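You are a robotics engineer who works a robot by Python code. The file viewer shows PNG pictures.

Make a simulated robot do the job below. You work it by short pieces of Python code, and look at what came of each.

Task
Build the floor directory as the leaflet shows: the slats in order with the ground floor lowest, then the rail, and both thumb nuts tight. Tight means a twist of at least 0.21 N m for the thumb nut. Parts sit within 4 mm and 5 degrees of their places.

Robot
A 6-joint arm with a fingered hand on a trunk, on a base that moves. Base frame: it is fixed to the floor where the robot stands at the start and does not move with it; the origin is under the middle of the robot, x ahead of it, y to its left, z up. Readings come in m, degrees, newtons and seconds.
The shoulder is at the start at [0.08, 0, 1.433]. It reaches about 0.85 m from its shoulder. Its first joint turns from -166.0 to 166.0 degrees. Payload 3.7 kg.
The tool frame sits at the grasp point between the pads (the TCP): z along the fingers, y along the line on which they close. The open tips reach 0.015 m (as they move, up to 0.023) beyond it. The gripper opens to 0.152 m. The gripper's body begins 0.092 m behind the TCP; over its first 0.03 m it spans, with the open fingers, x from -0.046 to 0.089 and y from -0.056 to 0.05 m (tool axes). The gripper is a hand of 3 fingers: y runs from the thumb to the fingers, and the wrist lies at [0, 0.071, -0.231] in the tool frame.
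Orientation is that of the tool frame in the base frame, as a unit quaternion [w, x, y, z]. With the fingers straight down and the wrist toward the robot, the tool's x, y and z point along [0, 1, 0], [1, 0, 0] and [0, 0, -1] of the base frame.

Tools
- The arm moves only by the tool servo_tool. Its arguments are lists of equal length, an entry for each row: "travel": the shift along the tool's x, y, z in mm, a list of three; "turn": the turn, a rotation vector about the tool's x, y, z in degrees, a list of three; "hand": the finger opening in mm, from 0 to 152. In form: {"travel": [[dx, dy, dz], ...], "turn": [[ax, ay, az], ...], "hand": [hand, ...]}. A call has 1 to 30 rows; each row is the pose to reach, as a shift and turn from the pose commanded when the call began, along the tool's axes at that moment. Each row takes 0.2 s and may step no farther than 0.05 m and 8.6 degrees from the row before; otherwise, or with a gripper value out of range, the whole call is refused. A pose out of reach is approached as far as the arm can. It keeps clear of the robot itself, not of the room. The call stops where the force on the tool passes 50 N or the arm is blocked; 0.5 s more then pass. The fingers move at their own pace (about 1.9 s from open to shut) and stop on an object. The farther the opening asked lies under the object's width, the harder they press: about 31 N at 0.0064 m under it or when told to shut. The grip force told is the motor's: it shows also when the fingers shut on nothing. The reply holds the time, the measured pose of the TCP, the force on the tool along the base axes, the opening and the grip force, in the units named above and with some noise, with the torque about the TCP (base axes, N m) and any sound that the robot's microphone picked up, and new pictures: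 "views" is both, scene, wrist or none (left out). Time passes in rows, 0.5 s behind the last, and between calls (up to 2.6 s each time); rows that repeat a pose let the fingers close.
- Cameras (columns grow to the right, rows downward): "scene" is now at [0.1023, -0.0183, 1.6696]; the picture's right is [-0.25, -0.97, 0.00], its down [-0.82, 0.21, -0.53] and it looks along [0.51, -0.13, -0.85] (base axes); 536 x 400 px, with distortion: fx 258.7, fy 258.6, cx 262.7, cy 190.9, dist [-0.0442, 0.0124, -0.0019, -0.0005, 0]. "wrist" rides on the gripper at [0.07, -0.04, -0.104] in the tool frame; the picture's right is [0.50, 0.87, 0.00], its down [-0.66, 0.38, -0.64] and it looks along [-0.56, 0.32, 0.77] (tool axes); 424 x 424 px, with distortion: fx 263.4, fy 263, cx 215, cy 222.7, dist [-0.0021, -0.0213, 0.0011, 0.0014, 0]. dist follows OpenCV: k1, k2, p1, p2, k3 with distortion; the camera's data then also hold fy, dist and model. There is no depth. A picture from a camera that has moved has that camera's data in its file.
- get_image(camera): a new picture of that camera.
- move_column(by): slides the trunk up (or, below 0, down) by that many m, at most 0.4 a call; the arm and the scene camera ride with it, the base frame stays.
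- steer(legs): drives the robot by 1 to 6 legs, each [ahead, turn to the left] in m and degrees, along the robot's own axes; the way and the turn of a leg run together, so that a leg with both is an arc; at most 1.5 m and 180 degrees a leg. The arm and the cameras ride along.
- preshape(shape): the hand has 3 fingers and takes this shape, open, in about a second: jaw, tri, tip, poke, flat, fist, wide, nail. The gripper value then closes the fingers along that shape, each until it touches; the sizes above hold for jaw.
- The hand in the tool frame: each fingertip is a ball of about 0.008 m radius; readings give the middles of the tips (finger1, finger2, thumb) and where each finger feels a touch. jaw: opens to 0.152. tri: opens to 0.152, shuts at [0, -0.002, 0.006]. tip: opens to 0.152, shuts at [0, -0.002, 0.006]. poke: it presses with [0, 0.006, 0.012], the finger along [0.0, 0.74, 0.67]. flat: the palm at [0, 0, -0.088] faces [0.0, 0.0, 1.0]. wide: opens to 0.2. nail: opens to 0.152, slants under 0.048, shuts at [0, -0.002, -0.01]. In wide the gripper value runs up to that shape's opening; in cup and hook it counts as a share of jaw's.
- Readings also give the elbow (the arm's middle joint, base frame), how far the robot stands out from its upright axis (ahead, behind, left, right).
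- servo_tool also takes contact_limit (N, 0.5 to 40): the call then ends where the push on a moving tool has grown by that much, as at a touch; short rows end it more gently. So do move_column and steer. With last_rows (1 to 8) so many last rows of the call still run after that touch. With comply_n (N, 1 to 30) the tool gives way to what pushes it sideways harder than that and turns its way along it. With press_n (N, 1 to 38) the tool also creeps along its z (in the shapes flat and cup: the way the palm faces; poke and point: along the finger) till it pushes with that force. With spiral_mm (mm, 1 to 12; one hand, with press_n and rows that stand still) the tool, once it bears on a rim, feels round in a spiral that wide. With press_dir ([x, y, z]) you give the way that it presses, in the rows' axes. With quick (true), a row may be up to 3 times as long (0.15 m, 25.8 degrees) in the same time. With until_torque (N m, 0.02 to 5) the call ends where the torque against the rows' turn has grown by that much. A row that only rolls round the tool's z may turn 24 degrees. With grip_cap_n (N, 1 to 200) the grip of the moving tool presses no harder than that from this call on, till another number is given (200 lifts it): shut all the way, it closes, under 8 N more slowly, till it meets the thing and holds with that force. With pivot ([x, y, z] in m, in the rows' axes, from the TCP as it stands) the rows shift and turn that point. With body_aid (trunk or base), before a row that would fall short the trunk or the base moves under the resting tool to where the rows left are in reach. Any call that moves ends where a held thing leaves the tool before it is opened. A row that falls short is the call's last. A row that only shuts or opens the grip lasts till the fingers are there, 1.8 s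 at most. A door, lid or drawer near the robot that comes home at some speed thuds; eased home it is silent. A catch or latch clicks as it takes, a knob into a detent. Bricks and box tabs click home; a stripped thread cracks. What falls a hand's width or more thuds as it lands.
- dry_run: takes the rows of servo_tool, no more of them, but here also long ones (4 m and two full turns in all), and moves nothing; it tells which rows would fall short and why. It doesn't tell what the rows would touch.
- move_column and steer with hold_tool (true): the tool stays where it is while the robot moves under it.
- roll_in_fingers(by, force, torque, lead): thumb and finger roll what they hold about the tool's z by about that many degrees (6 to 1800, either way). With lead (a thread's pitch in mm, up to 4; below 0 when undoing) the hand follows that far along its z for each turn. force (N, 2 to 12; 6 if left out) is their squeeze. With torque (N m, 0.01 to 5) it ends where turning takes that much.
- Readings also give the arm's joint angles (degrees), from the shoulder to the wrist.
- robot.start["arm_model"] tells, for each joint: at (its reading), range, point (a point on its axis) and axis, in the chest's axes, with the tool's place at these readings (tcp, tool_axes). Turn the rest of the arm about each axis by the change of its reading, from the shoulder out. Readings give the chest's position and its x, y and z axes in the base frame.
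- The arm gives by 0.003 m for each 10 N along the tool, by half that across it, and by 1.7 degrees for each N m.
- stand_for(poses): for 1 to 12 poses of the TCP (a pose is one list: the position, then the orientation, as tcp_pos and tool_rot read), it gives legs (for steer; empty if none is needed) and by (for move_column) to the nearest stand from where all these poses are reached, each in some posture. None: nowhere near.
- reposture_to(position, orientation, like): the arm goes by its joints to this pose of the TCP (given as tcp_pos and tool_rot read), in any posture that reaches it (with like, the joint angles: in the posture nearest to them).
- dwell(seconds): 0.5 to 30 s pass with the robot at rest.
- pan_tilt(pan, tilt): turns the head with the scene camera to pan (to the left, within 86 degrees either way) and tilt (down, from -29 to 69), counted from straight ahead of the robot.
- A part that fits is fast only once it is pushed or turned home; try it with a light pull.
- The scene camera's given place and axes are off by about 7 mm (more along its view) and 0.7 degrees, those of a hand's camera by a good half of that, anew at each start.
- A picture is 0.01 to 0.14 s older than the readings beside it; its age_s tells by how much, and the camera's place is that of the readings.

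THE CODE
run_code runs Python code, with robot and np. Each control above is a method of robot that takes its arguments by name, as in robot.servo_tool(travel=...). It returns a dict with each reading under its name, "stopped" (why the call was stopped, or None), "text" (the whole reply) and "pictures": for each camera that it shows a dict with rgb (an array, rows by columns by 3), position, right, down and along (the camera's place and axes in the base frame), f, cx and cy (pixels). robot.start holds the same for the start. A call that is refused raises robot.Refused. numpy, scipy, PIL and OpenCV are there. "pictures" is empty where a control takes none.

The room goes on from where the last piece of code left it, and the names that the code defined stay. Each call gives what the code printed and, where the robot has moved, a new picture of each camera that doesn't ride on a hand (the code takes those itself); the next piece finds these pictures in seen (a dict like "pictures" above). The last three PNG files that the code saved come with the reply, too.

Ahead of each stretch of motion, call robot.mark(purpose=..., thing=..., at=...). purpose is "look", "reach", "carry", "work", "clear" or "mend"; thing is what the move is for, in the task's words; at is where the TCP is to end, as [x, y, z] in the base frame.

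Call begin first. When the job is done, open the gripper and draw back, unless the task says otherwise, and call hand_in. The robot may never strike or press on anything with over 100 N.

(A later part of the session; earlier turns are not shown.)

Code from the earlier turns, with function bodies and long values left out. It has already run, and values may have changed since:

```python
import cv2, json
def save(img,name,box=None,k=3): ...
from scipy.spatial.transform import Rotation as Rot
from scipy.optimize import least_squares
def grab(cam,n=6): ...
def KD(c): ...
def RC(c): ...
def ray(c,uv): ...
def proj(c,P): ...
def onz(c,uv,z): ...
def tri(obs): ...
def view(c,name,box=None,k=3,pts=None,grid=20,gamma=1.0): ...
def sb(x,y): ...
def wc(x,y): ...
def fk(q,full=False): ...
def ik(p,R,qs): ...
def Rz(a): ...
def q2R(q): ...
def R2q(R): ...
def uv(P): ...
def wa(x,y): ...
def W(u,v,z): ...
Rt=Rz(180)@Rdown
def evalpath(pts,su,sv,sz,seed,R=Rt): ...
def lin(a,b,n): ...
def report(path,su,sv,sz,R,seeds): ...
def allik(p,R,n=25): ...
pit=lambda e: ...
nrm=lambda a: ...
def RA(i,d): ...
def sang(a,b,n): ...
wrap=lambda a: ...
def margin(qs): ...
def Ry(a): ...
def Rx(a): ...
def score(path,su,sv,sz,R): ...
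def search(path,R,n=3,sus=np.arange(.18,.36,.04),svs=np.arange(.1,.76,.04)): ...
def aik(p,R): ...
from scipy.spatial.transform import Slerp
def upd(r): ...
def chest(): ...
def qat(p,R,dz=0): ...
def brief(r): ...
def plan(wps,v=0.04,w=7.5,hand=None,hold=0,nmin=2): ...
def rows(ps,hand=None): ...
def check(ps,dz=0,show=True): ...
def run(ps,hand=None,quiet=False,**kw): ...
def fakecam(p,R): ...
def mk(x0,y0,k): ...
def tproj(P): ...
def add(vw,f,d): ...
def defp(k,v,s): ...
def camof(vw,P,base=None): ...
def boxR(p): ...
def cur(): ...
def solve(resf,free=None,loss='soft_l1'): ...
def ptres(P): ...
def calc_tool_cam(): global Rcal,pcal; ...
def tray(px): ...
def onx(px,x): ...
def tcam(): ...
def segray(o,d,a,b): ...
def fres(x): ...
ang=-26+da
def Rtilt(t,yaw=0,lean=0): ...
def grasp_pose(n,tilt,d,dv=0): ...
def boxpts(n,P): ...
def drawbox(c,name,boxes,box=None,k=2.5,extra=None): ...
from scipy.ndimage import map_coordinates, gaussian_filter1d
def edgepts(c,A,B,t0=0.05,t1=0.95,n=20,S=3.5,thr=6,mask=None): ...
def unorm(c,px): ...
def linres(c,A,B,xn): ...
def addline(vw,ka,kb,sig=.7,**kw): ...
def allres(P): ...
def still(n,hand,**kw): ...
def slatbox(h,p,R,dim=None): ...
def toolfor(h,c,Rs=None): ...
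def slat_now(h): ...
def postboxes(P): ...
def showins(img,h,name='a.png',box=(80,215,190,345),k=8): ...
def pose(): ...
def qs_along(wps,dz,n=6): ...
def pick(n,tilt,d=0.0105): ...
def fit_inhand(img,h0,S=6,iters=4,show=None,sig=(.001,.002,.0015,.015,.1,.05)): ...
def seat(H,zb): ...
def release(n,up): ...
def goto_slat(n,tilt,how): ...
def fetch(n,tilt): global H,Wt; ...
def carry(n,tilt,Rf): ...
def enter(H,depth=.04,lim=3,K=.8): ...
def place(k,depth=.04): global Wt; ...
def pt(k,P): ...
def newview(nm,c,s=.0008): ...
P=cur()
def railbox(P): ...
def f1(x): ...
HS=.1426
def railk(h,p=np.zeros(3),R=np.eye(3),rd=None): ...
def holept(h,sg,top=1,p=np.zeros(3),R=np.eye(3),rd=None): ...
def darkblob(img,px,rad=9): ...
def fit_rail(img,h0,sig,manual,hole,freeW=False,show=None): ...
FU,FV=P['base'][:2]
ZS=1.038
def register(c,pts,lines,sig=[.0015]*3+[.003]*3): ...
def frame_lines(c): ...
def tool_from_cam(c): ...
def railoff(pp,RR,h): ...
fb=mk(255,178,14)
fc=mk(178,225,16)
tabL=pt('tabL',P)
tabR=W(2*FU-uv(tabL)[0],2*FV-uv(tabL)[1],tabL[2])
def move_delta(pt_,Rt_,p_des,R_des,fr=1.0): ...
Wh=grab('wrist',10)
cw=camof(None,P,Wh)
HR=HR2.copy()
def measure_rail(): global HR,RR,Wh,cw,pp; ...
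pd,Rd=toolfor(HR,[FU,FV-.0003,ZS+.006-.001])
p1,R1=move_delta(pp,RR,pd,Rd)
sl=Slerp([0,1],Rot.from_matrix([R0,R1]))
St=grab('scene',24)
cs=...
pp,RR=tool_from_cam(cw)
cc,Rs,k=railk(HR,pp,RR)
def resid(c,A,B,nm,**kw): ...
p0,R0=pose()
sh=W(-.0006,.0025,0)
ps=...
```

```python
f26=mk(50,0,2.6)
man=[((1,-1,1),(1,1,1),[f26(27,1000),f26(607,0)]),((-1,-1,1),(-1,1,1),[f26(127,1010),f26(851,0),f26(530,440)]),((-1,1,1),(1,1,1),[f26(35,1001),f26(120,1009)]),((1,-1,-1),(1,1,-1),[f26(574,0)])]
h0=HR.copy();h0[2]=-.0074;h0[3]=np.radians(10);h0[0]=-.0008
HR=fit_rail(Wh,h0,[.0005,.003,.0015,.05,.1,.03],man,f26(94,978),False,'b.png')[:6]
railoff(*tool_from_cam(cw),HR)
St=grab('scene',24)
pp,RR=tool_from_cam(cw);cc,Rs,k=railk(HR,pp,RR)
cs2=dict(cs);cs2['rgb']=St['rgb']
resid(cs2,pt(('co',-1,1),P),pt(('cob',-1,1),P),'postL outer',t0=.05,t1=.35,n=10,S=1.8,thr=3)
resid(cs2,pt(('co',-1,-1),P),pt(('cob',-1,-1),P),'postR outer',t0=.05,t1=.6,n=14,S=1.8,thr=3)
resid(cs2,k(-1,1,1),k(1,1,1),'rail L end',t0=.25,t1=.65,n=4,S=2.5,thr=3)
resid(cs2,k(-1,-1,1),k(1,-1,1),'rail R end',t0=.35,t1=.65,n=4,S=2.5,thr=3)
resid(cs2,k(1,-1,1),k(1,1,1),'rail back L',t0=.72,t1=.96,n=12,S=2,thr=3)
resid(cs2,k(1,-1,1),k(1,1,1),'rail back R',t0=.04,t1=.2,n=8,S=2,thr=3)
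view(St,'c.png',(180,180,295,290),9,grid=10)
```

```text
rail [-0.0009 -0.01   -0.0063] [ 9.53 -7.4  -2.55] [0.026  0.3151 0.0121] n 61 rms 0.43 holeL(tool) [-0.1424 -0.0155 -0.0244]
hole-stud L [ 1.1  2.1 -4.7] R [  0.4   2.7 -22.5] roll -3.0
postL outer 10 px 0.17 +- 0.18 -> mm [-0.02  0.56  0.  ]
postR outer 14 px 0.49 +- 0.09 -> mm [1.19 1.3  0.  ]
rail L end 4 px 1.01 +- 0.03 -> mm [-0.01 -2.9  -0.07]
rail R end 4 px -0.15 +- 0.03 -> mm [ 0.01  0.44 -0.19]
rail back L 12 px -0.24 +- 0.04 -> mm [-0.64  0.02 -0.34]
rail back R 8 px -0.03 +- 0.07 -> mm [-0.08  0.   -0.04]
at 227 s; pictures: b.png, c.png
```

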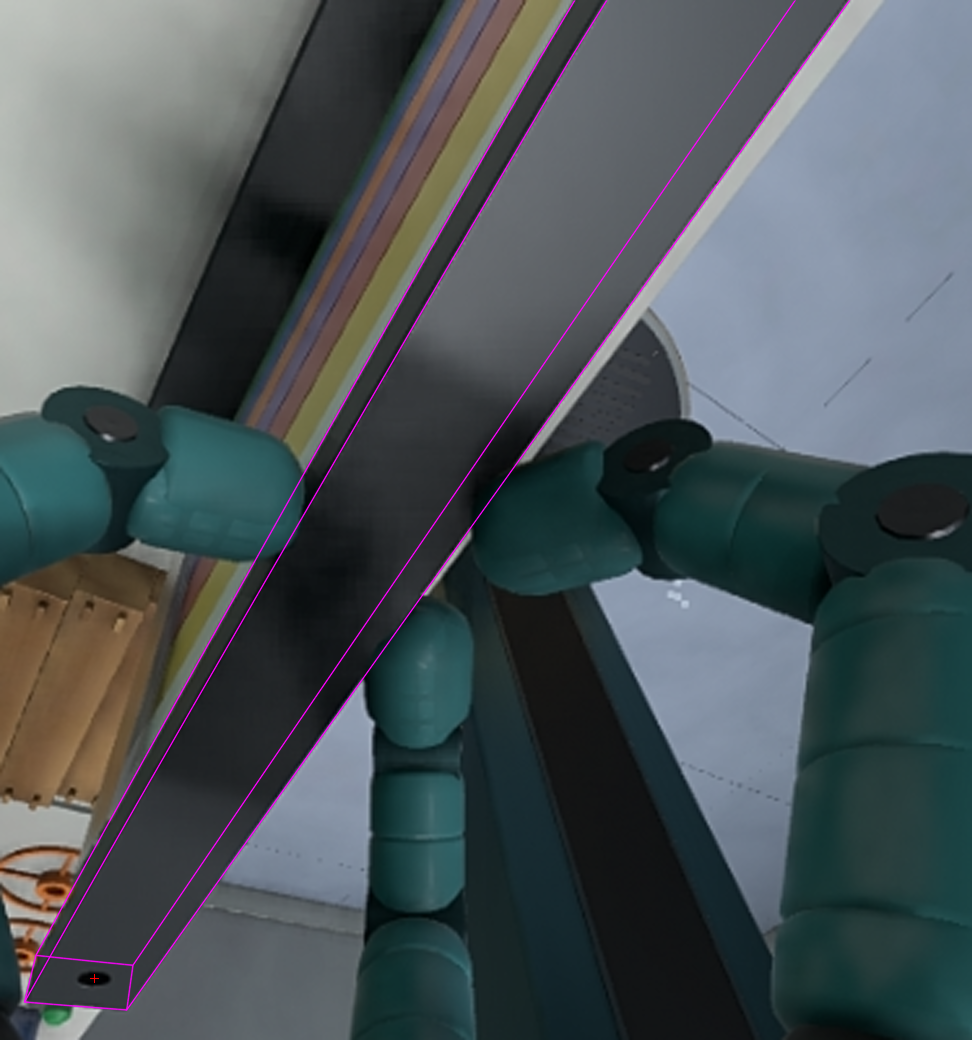

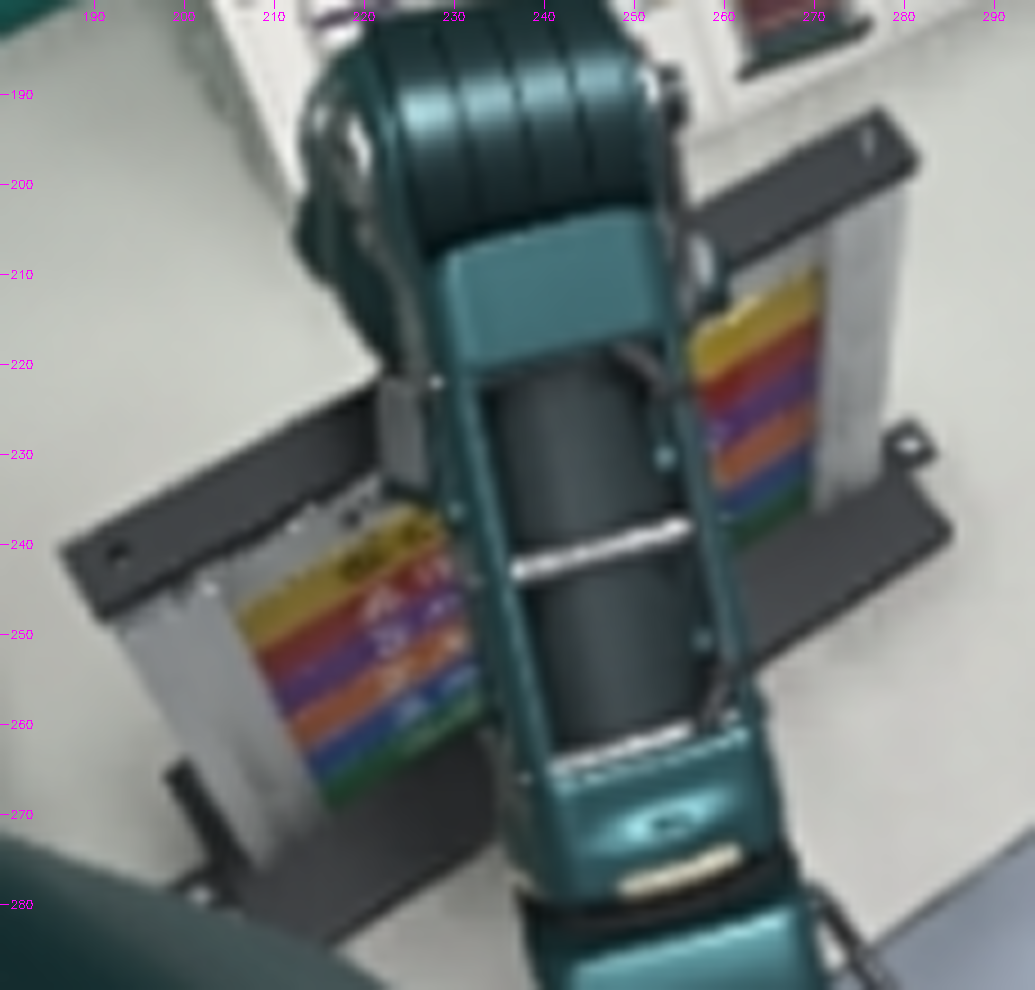

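```python
robot.mark(purpose='carry',thing='rail',at=list(W(.612,.202,1.014)))
p0,R0=pose()
ps=[]
for i,t in enumerate(np.linspace(1/9,1,9)):
    s_=min(1,3*t)
    ps.append((p0+W(-.0006*s_,.0004*s_,-.012*t),Rz(ang+.3*s_)@Rx(-1.2*t)@Rz(-ang)@R0))
r=run(ps,hand=0,contact_limit=5)
Wh=grab('wrist',8);St=grab('scene',12)
view(Wh,'a.png',(40,275,150,410),7,grid=10,gamma=.7);view(St,'c.png',(180,180,295,290),9,grid=10);view(Wh,'b.png',None,2)
```

```text
t 229.1 uv [0.6107 0.2012 1.0139] rot [-7.56  4.15  2.69] F [0.6 0.6 3.2] M [-0.04 -0.04  0.  ] w 0.037 ff 5.8 q [-60.5  11.8 112.4   7.1 -88.6 157.5] sz 1.455 stop None
    fingertips: [[0.0167, 0.0098, -0.013], [-0.0145, 0.0076, -0.011], [0.0001, -0.03, -0.0094]]
    touch: [[0.0162, 0.0025, -0.0094], [-0.0136, 0.0005, -0.009], [-0.0005, -0.0241, -0.0101]]
    joints allow a turn about the tool's z of: [10.0, -60.0]
at 229 s; pictures: scene, a.png, c.png, b.png
```

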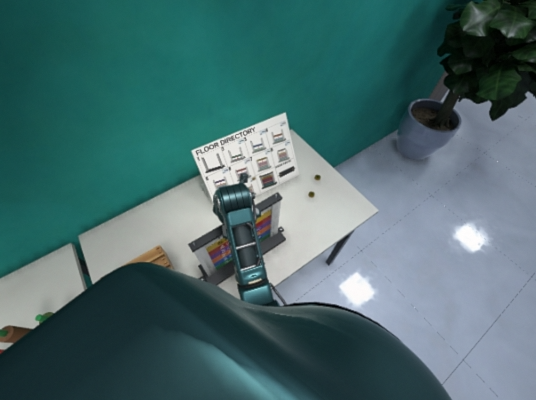

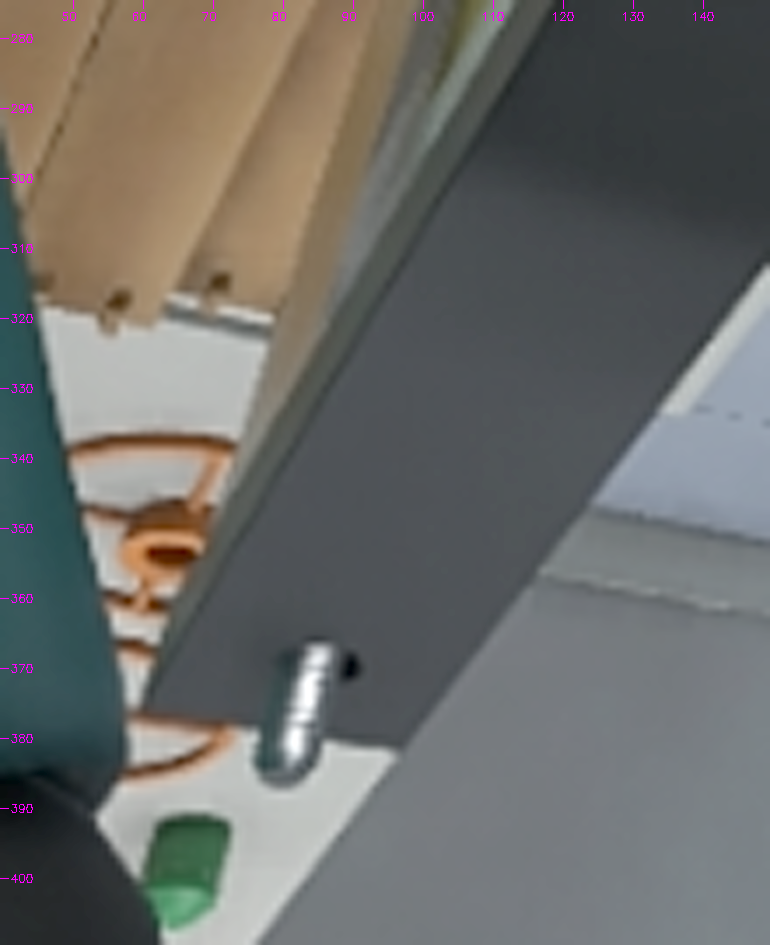

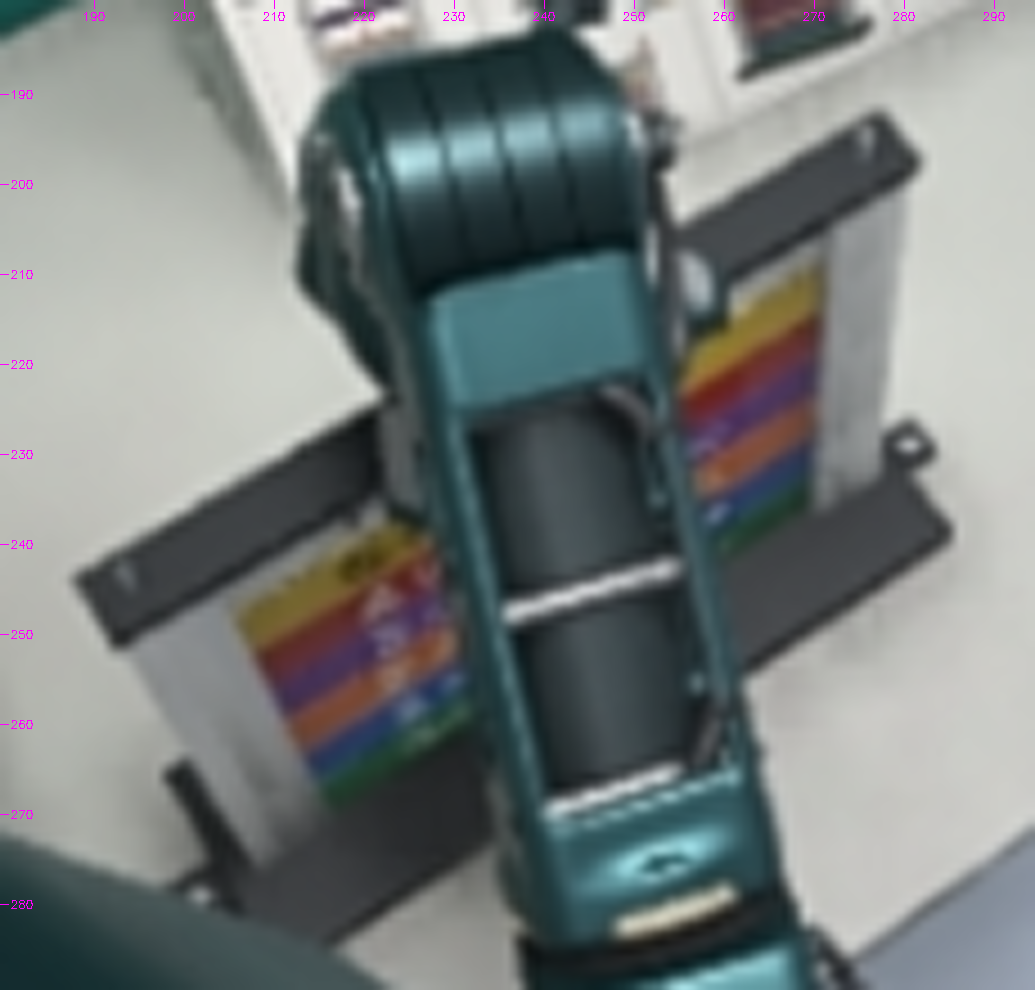

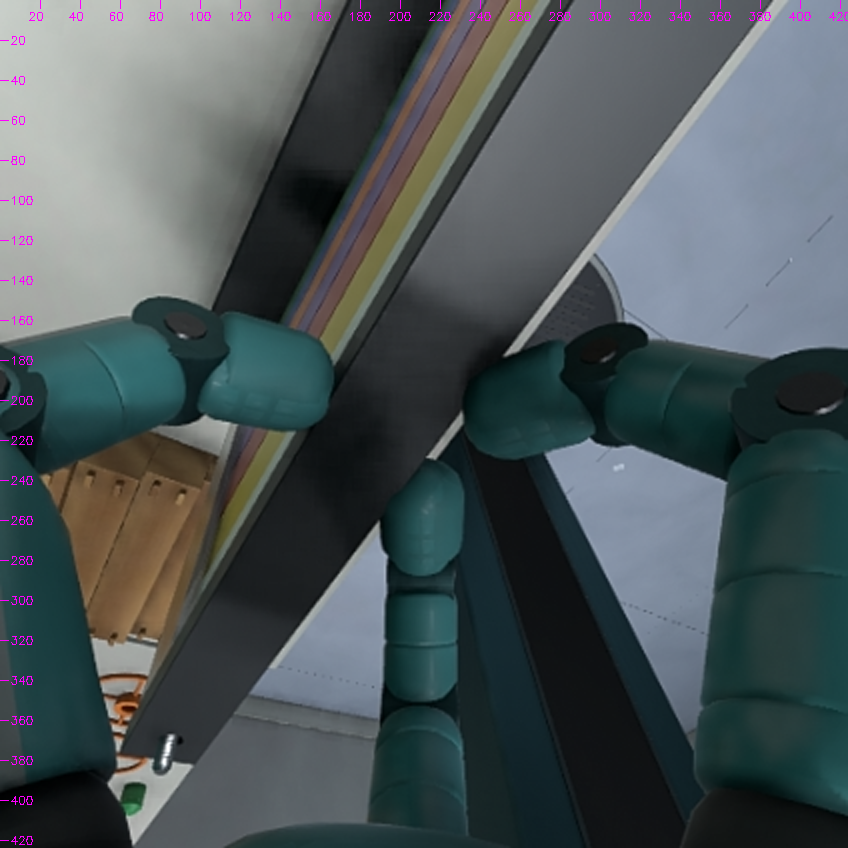

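```python
p,R=pose()
robot.mark(purpose='clear',thing='rail',at=list(p+W(0,0,.07)))
Rv=Rtilt(0,8)
sl=Slerp([0,1],Rot.from_matrix([R,Rv]))
ps=[(p,R),(p,R),(p+W(0,0,.004),R),(p+W(0,0,.016),R),(p+W(0,0,.035),sl(.3).as_matrix()),(p+W(0,0,.055),sl(.7).as_matrix()),(p+W(0,0,.066),Rv)]
check(ps);r=run(ps,hand=[48]*len(ps))
Wq2=grab('wrist',10)
drawbox(camof(None,P,Wq2),'a.png',postboxes(P)[:1],k=2.4,extra=[pt(('st',0,1),P)])
def yawrange(p,su,sv,sz):
    ok=[]
    for y in range(-120,160,5):
        q=aik(np.array(p)-np.array([su-.08,sv,sz]),Rz(y)@Rt)
        if q is not None and q[6]>0 and q[6]<170 and q[5]>-113 and 24<q[3]<143 and q[5]<-15: ok.append(y)
    return (min(ok),max(ok)) if ok else None
for su,sv in((.30,-.10),(.27,-.12),(.30,-.05)):
    for sz in(1.33,1.38,1.455):
        print(su,sv,sz,[yawrange(p,su,sv,sz) for p in([.6805,-.1906,.7385],[.7361,-.2733,.7385],[.6234,.3447,1.04],[.6234,.0595,1.04],[.6234,.0595,1.075])])
```

```text
n 7 margin [103.2  78.1  27.7 142.6  13.4  13.8] maxstep 5.8 end [ -54.    18.   119.3   21.4 -101.6  157.4]
t 232.0 uv [0.6114 0.2013 1.0775] rot [-0.03  0.16  7.93] F [0.5 0.7 0.1] M [-0.01 -0.04  0.01] w 0.0484 ff 0.1 q [ -53.7   17.6  119.6   21.4 -101.5  157.3] sz 1.4549 stop None
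    fingertips: [[0.0288, 0.016, -0.0094], [-0.0275, 0.0157, -0.0096], [-0.0003, -0.0319, -0.0101]]
    joints allow a turn about the tool's z of: [10.0, -40.0]
0.3 -0.1 1.33 [(-5, 125), (-15, 75), (70, 135), None, None]
0.3 -0.1 1.38 [(-5, 120), (-15, 40), (65, 150), (45, 55), None]
0.3 -0.1 1.455 [(-10, 45), None, (65, 155), (40, 90), (40, 80)]
0.27 -0.12 1.33 [(0, 150), (-10, 60), (65, 150), None, None]
0.27 -0.12 1.38 [(0, 95), (-10, 25), (65, 145), (45, 70), None]
0.27 -0.12 1.455 [(-5, 20), None, (65, 130), (40, 100), (40, 85)]
0.3 -0.05 1.33 [(-10, 155), (-20, 50), (65, 115), None, None]
0.3 -0.05 1.38 [(-10, 95), (-20, 15), (65, 130), (35, 35), None]
0.3 -0.05 1.455 [(-15, 25), None, (65, 150), (30, 80), (35, 70)]
at 232 s; pictures: scene, a.png
```

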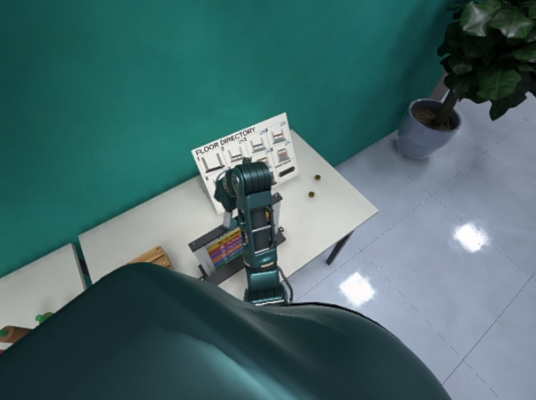

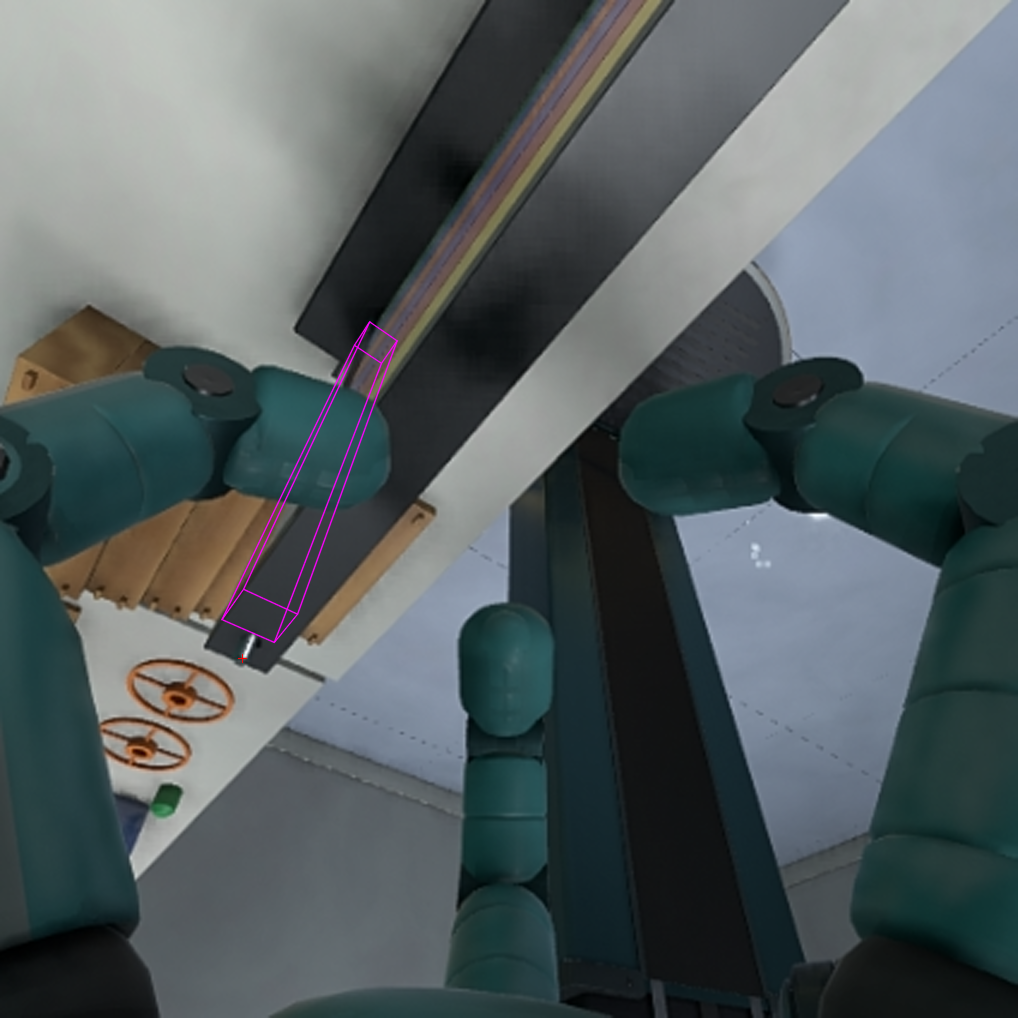

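```python
robot.mark(purpose='reach',thing='thumb nut',at=list(W(.736,-.273,.74)))
r=upd(robot.steer(legs=[[0.465,-8]]));brief(r)
print(uv(chest()[0]),r['robot x, y, heading'][2]-ang)
r=upd(robot.pan_tilt(pan=84,tilt=52))
Wn0=grab('wrist',8);Sn=grab('scene',12)
cw=camof(None,P,Wn0)
view(Wn0,'a.png',None,2.4,pts=proj(cw,[pt('nut1',P),pt('nut2',P),pt(('st',0,-1),P)]))
view(Sn,'b.png',(130,100,400,300),4)
```

```text
t 234.7 uv [ 0.6252 -0.3115  1.0777] rot [ 0.35 -0.09 -0.39] F [-0.1 -0.2 -0.2] M [ 0.04 -0.01  0.01] w 0.0484 ff 0.0 q [ -53.6   17.7  119.5   21.6 -101.4  157.3] sz 1.4546 stop None
    fingertips: [[0.0288, 0.016, -0.0094], [-0.0275, 0.0157, -0.0096], [-0.0003, -0.0319, -0.0101]]
[ 0.2709 -0.0412  1.4546] -88.03185925953127
at 236 s; pictures: scene, a.png, b.png
```

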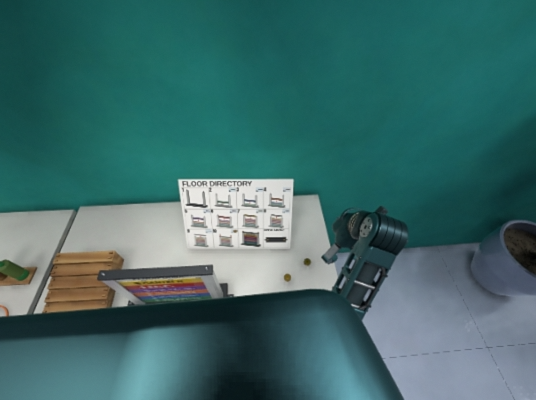

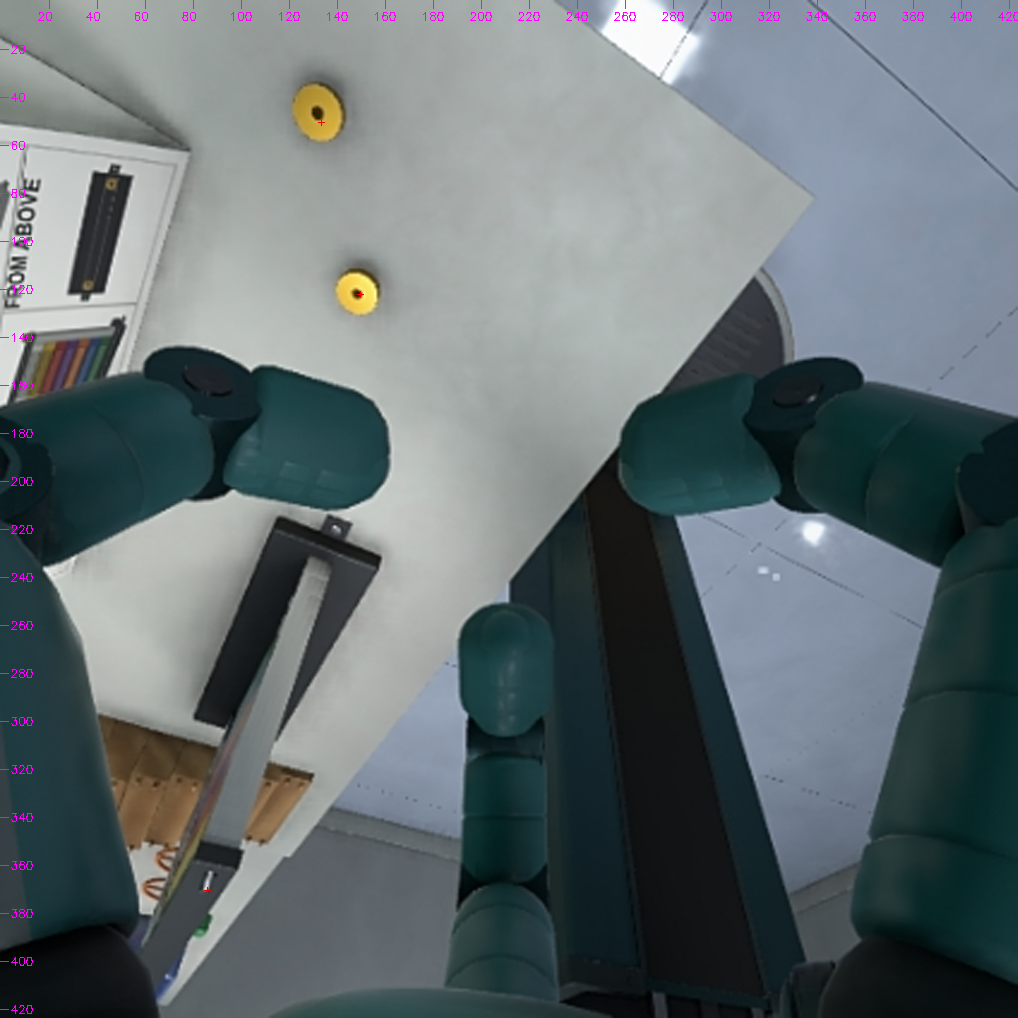

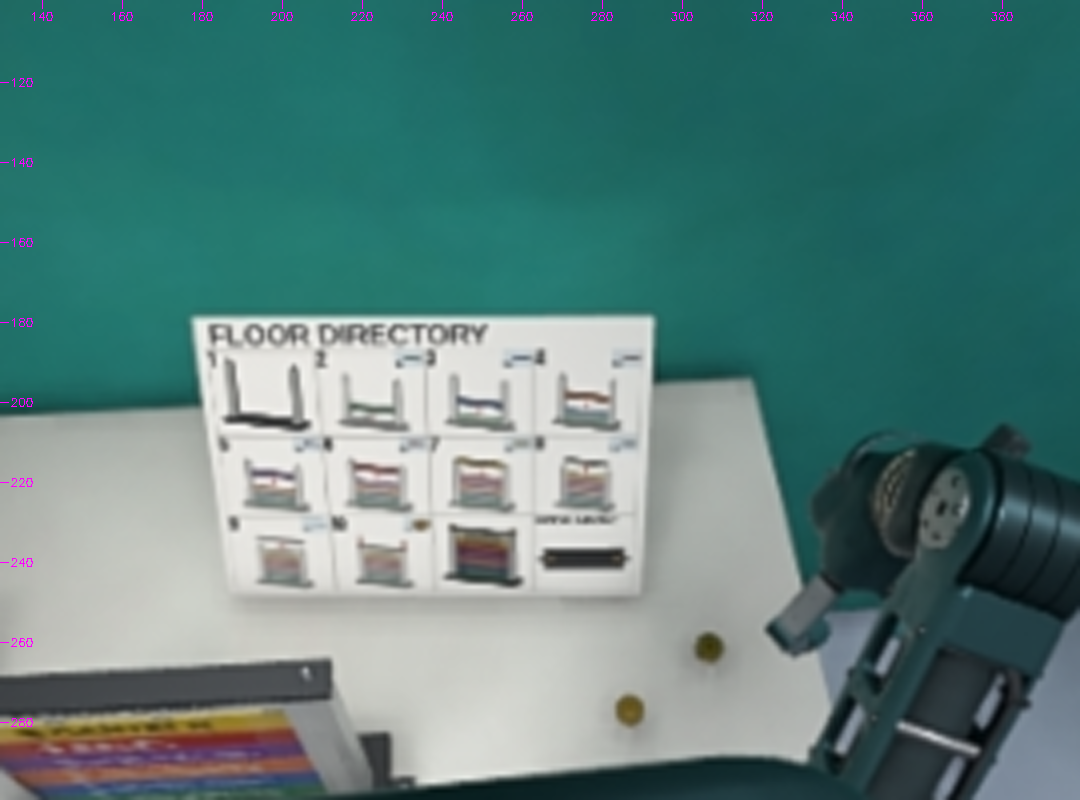

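```python
def brass(img,px,rad=20):
    im=img['rgb'].astype(float);x,y=int(px[0]),int(px[1]);sub=im[max(0,y-rad):y+rad,max(0,x-rad):x+rad]
    m=((sub[...,0]-sub[...,2])>40).astype(np.uint8);cs_,_=cv2.findContours(m,cv2.RETR_EXTERNAL,cv2.CHAIN_APPROX_NONE)
    c=max(cs_,key=len)[:,0]+[max(0,x-rad),max(0,y-rad)];return c
NUT={}
for n in('nut1','nut2'):
    c=brass(Wn0,proj(cw,pt(n,P))[0]);X=np.array([uv(onz(cw,q,.753)) for q in c])
    A=np.c_[2*X[:,:2],np.ones(len(X))];s_=np.linalg.lstsq(A,(X[:,:2]**2).sum(1),rcond=None)[0]
    NUT[n]=s_[:2];print(n,s_[:2],2*np.sqrt(s_[2]+s_[0]**2+s_[1]**2))
r=upd(robot.move_column(by=-0.095))
Rn=Rtilt(0,5);pn=W(*NUT['nut2'],.7385)
ps=plan([(pn+W(-.02,-.005,.13),Rn),(pn+W(0,0,.04),Rn)],v=.04);check(ps+[(pn,Rn)])
r=run(ps,hand=np.linspace(48,42,len(ps)))
Wn1=grab('wrist',10);view(Wn1,'a.png',None,2.4)
view(Wn1,'b.png',(170,100,290,200),8,grid=10)
```

```text
nut1 [ 0.6828 -0.1905] 0.02933920237352476
nut2 [ 0.7394 -0.2764] 0.028188553274975988
n 9 margin [ 98.8  84.3  31.  137.   16.6  14.8] maxstep 14.3 end [-65.2  27.1  47.5  27.  -41.2 137.1]
t 240.0 uv [ 0.7364 -0.2761  0.7766] rot [-0.1   0.06  5.07] F [0.4 0.3 0.6] M [0.   0.   0.05] w 0.0415 ff 0.0 q [-65.2  23.3  62.5  22.4 -51.4 143.5] sz 1.3603 stop None
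    fingertips: [[0.0256, 0.0148, -0.01], [-0.0255, 0.015, -0.0108], [-0.0002, -0.0287, -0.0098]]
    joints allow a turn about the tool's z of: [20.0, -60.0]
at 240 s; pictures: scene, a.png, b.png
```

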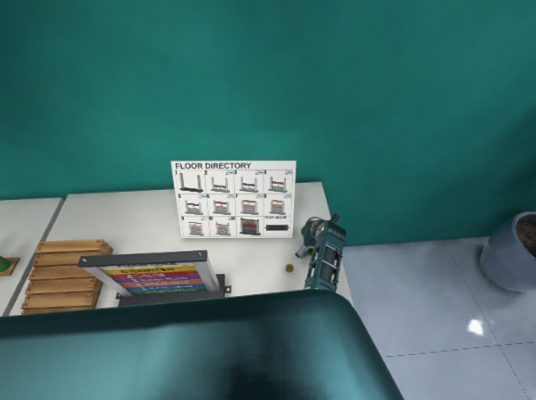

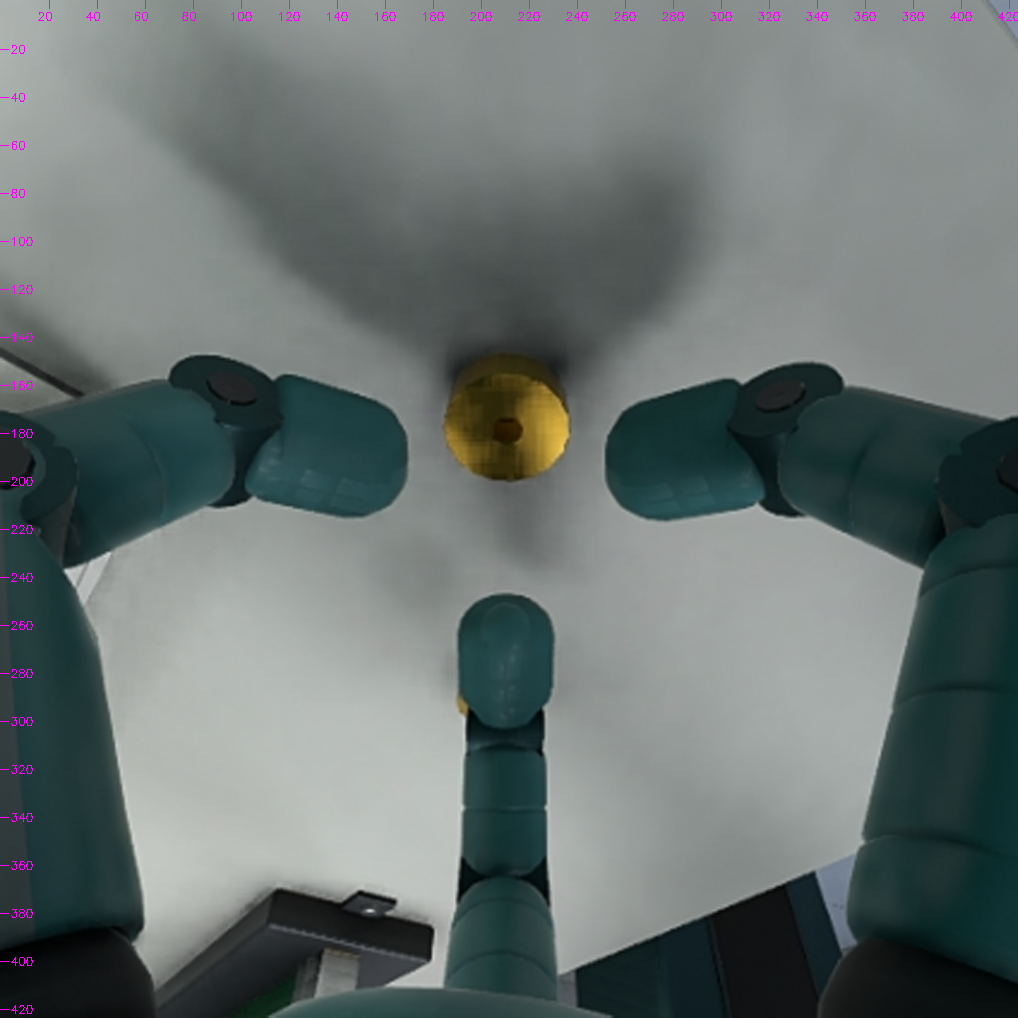

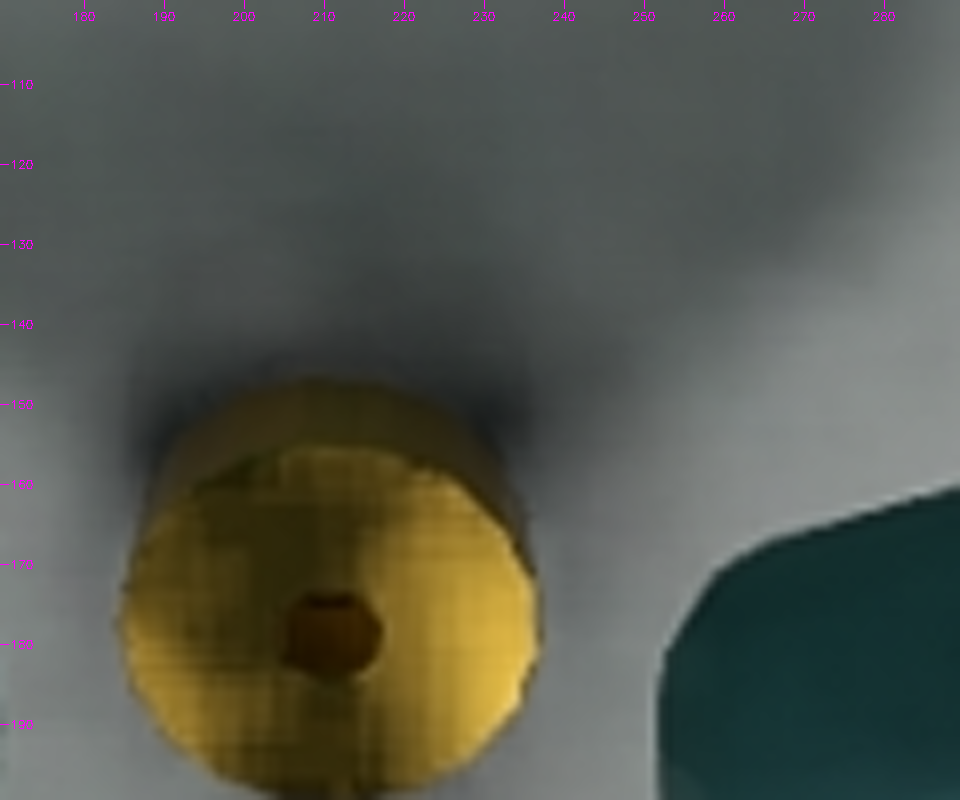

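```python
c1=camof(None,P,Wn1);g=mk(170,100,8)
X,e=tri([(cw,mk(0,0,2.4)(317.5,113)),(c1,g(331,637))]);print(uv(X),e)
for zt_ in(.751,.753):
    a,b=onz(c1,g(119,625),zt_),onz(c1,g(543,625),zt_);n_=onz(c1,g(331,446),zt_)
    d=ray(c1,g(331,377));t=((n_-c1['position'])[:2]@d[:2])/(d[:2]@d[:2])
    print(zt_,'dia',np.linalg.norm(a-b),'centre',uv(onz(c1,g(331,637),zt_)),'bottom z',(c1['position']+d*t)[2],'hole',np.linalg.norm(onz(c1,g(278,637),zt_)-onz(c1,g(384,637),zt_)))
def pick_nut(xy,Rn):
    pn=W(xy[0],xy[1],.7385)
    ps=[(pn+W(0,0,z),Rn) for z in (.034,.028,.022,.016,.012,.009,.006,.004,.002,0,-.002,-.004)]
    r=run(ps,contact_limit=2.5)
    r=still(6,0,grip_cap_n=5,press_n=3)
    return r
xy=uv(onz(c1,g(331,637),.752))[:2]
r=pick_nut(xy,Rn)
Wn2=grab('wrist',8);view(Wn2,'a.png',(130,130,300,290),6,grid=10,gamma=.7)
```

```text
[ 0.7384 -0.278   0.7577] [array([ 0.4, -0.4]), array([-1.2,  0.7])]
0.751 dia 0.02946640704122763 centre [ 0.736  -0.2755  0.751 ] bottom z 0.7403210684414582 hole 0.007397435610399076
0.753 dia 0.029006076860122722 centre [ 0.7366 -0.2765  0.753 ] bottom z 0.7424878968739669 hole 0.007281871372469297
t 243.2 uv [ 0.7359 -0.2754  0.7385] rot [ 0.35 -0.09  4.98] F [-0.4 -0.2  2.2] M [-0.02  0.02 -0.01] w 0.0425 ff 0.1 q [-65.   26.3  48.7  27.2 -41.9 137.1] sz 1.3603 stop stopped in row 12: the force on the tool changed by as much as was asked; the commanded pose now lies on the row's line, as far along as the tool got
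    fingertips: [[0.0245, 0.0157, -0.0106], [-0.0255, 0.015, -0.0108], [-0.0002, -0.0287, -0.0098]]
    touch: [[0.0221, 0.0117, -0.0016], -, -]
    joints allow a turn about the tool's z of: [20.0, -40.0]
    stopped in row 12: the force on the tool changed by as much as was asked; the commanded pose now lies on the row's line, as far along as the tool got
t 245.4 uv [ 0.7361 -0.2754  0.7367] rot [ 0.29 -0.19  4.98] F [-1.2 -0.5  2.3] M [ 0.01 -0.02 -0.01] w 0.0243 ff 5.1 q [-65.   26.5  48.2  27.6 -41.5 136.7] sz 1.3603 stop None
    mean force: [-0.26, 0.2, 2.77]
    fingertips: [[0.018, 0.0104, -0.0115], [-0.0147, 0.0089, -0.0108], [-0.0003, -0.021, -0.0106]]
    touch: [[0.0139, 0.0074, -0.0084], [-0.0104, 0.0039, -0.0121], [0.0001, -0.0161, -0.008]]
    joints allow a turn about the tool's z of: [20.0, -40.0]
at 245 s; pictures: scene, a.png
```

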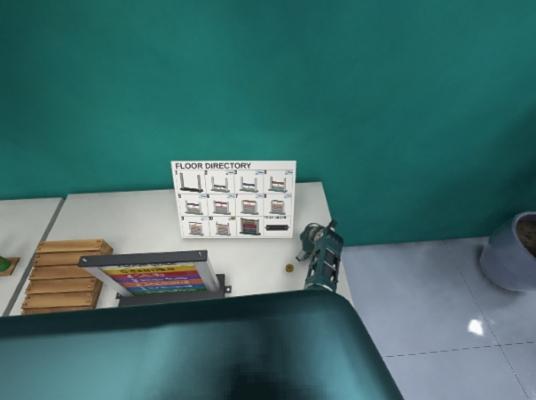

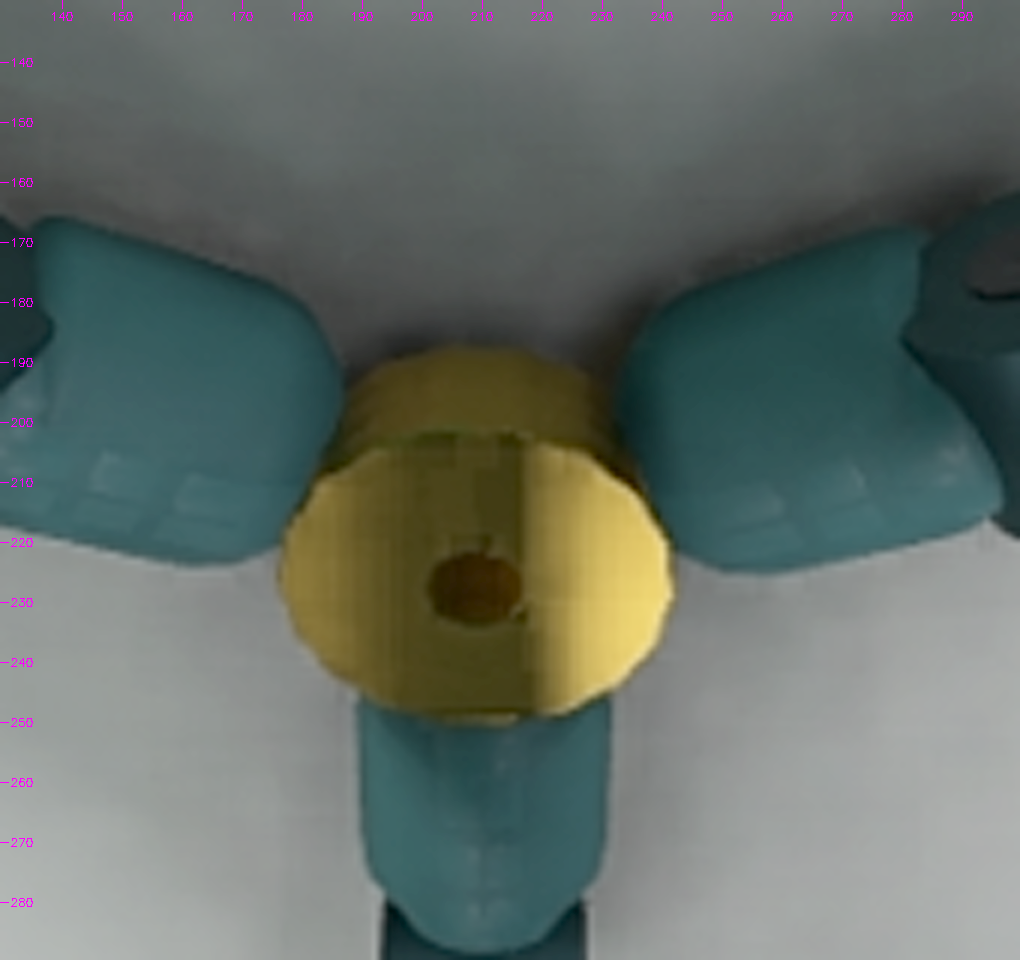

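```python
ND,NT=.028,.0105
def circ(c,n,rad,m=48):
    n=nrm(n);a=nrm(np.cross(n,[0,1,0]));b=np.cross(n,a);t=np.linspace(0,2*np.pi,m,endpoint=False)
    return c+rad*(np.cos(t)[:,None]*a+np.sin(t)[:,None]*b)
def radial_edges(img,pts,cen,S=3,thr=4):
    im=img['rgb'].astype(float);out=[]
    for q in pts:
        nn=nrm(q-cen);s=np.arange(-S-2,S+2.01,.25);Q=q+s[:,None]*nn
        pr=np.stack([map_coordinates(im[...,k],[Q[:,1],Q[:,0]],order=1,mode='nearest') for k in range(3)],1)
        g_=np.linalg.norm(gaussian_filter1d(pr,2.5,axis=0,order=1,mode='nearest'),axis=1)*4;g_[np.abs(s)>S]=0;i=g_.argmax()
        if g_[i]>thr and abs(s[i])<S-.1: out.append(q+nn*s[i])
    return np.array(out)
def fit_nut(img,x0,sig,show=None,freeD=False,S0=4):
    """x: top centre (tool), tilt x,y, diameter"""
    c=dict(img);c['position']=pcal;c['right'],c['down'],c['along']=Rcal.T
    x0=np.array(x0,float);x=x0.copy()
    nv=lambda x:nrm([x[3],x[4],1.])
    def dist(e,cen,n,rad):
        xn=unorm(c,e)@Rcal.T;t=((cen-pcal)@n)/(xn@n);X=pcal+xn*t[:,None];return (np.linalg.norm(X-cen,axis=1)-rad)/.00025
    for it in range(4):
        n=nv(x);cen=proj(c,x[:3])[0];S=S0 if it==0 else 2
        e1_=radial_edges(c,proj(c,circ(x[:3],n,x[5]/2)),cen,S)
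        e2_=radial_edges(c,proj(c,circ(x[:3],n,.0035,20)),cen,min(S,3))
        cb=x[:3]+n*NT;B=circ(cb,n,x[5]/2,72);dd=nrm((pcal-cb)*[1,1,0]);B=B[(B-cb)@dd>x[5]/2*.75]
        e3_=radial_edges(c,proj(c,B),proj(c,cb)[0],S,2)
        def f(x):
            n=nv(x);r=[dist(e1_,x[:3],n,x[5]/2)]
            if len(e2_)>8: d=dist(e2_,x[:3],n,.0035);r.append(d-np.median(d))
            if len(e3_): r.append(dist(e3_,x[:3]+n*NT,n,x[5]/2)/2)
            r=np.concatenate(r);r=np.sign(r)*np.sqrt(2*(np.sqrt(1+r*r)-1));return np.r_[r,(x-x0)/np.array(sig)]
        s=least_squares(f,x,x_scale=[.001]*3+[.02,.02,.001]);x=s.x
    n=nv(x);print('nut top',x[:3],'tilt deg',np.degrees(x[3:5]).round(1),'dia %.4f'%x[5],'bottom',x[:3]+n*NT,'rms %.2f'%np.sqrt(np.mean(s.fun**2)))
    if show: view(img,show,(140,130,285,280),6,grid=10,gamma=.7,pts=np.r_[proj(c,circ(x[:3],n,x[5]/2,16)),proj(c,B[::2]),proj(c,x[:3])])
    return x
gg=mk(130,130,6);d=tray(gg(476,588));X=pcal+d*(-.0149-pcal[2])/d[2];print(X)
XN=fit_nut(Wn2,np.r_[X,0,0,.028],[.003,.003,.0007,.01,.01,.002],'b.png')
robot.mark(purpose='carry',thing='thumb nut',at=list(W(FU,FV+HS,1.035)))
p0,R0=pose()
RL_=Rtilt(0,90);ph=W(FU,FV+HS,ZS+.022)
ps=[(p0+W(0,0,z),R0) for z in(.003,.009,.017)]
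rest=plan([(p0+W(0,0,.02),R0),(W(.735,-.23,.87),Rtilt(0,12)),(W(.735,-.10,1.03),Rtilt(0,25)),(W(.725,.06,1.072),Rtilt(0,45)),(W(.665,.26,1.075),Rtilt(0,78)),(ph,RL_)],v=.04)
ps+=[x for x in rest if x[0][2]>p0[2]+.03]
if check(ps):
    r=run(ps,hand=0)
    Wn3=grab('wrist',10);view(Wn3,'a.png',None,2.4,pts=proj(camof(None,P,Wn3),[pt(('st',0,1),P)]))
    XN=fit_nut(Wn3,XN,[.002,.002,.001,.1,.1,.00001],'c.png')
```

```text
[-0.001   0.0006 -0.0149]
nut top [-0.0011  0.0005 -0.015 ] tilt deg [0.3 0.3] dia 0.0287 bottom [-0.001   0.0006 -0.0045] rms 0.58
n 24 margin [ 28.   72.8  37.4 137.1   8.4   8.4] maxstep 11.8 end [-136.    51.2   72.6   25.5  -91.7  146.3]
t 250.4 uv [0.648  0.2898 1.0676] rot [-0.11  0.07 82.5 ] F [-0.1 -0.3 -0.9] M [0.01 0.04 0.01] w 0.0239 ff 4.0 q [-130.7   47.5   82.8   24.5  -96.8  150.5] sz 1.361 stop None
    fingertips: [[0.018, 0.0104, -0.0115], [-0.0156, 0.0094, -0.0099], [-0.0003, -0.021, -0.0106]]
    touch: [[0.0131, 0.006, -0.0113], [-0.0104, 0.0043, -0.0105], [-0.0003, -0.0151, -0.0095]]
    out of reach, approached as far as the arm can: row 22 (row 22: the arm would meet the robot's body; short by 0.007 m and 1.0 degrees)
    joints allow a turn about the tool's z of: [0.0, -50.0]
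nut top [-0.0006  0.0002 -0.0152] tilt deg [0.1 0. ] dia 0.0287 bottom [-0.0006  0.0002 -0.0047] rms 0.52
at 250 s; pictures: scene, b.png, a.png, c.png
```

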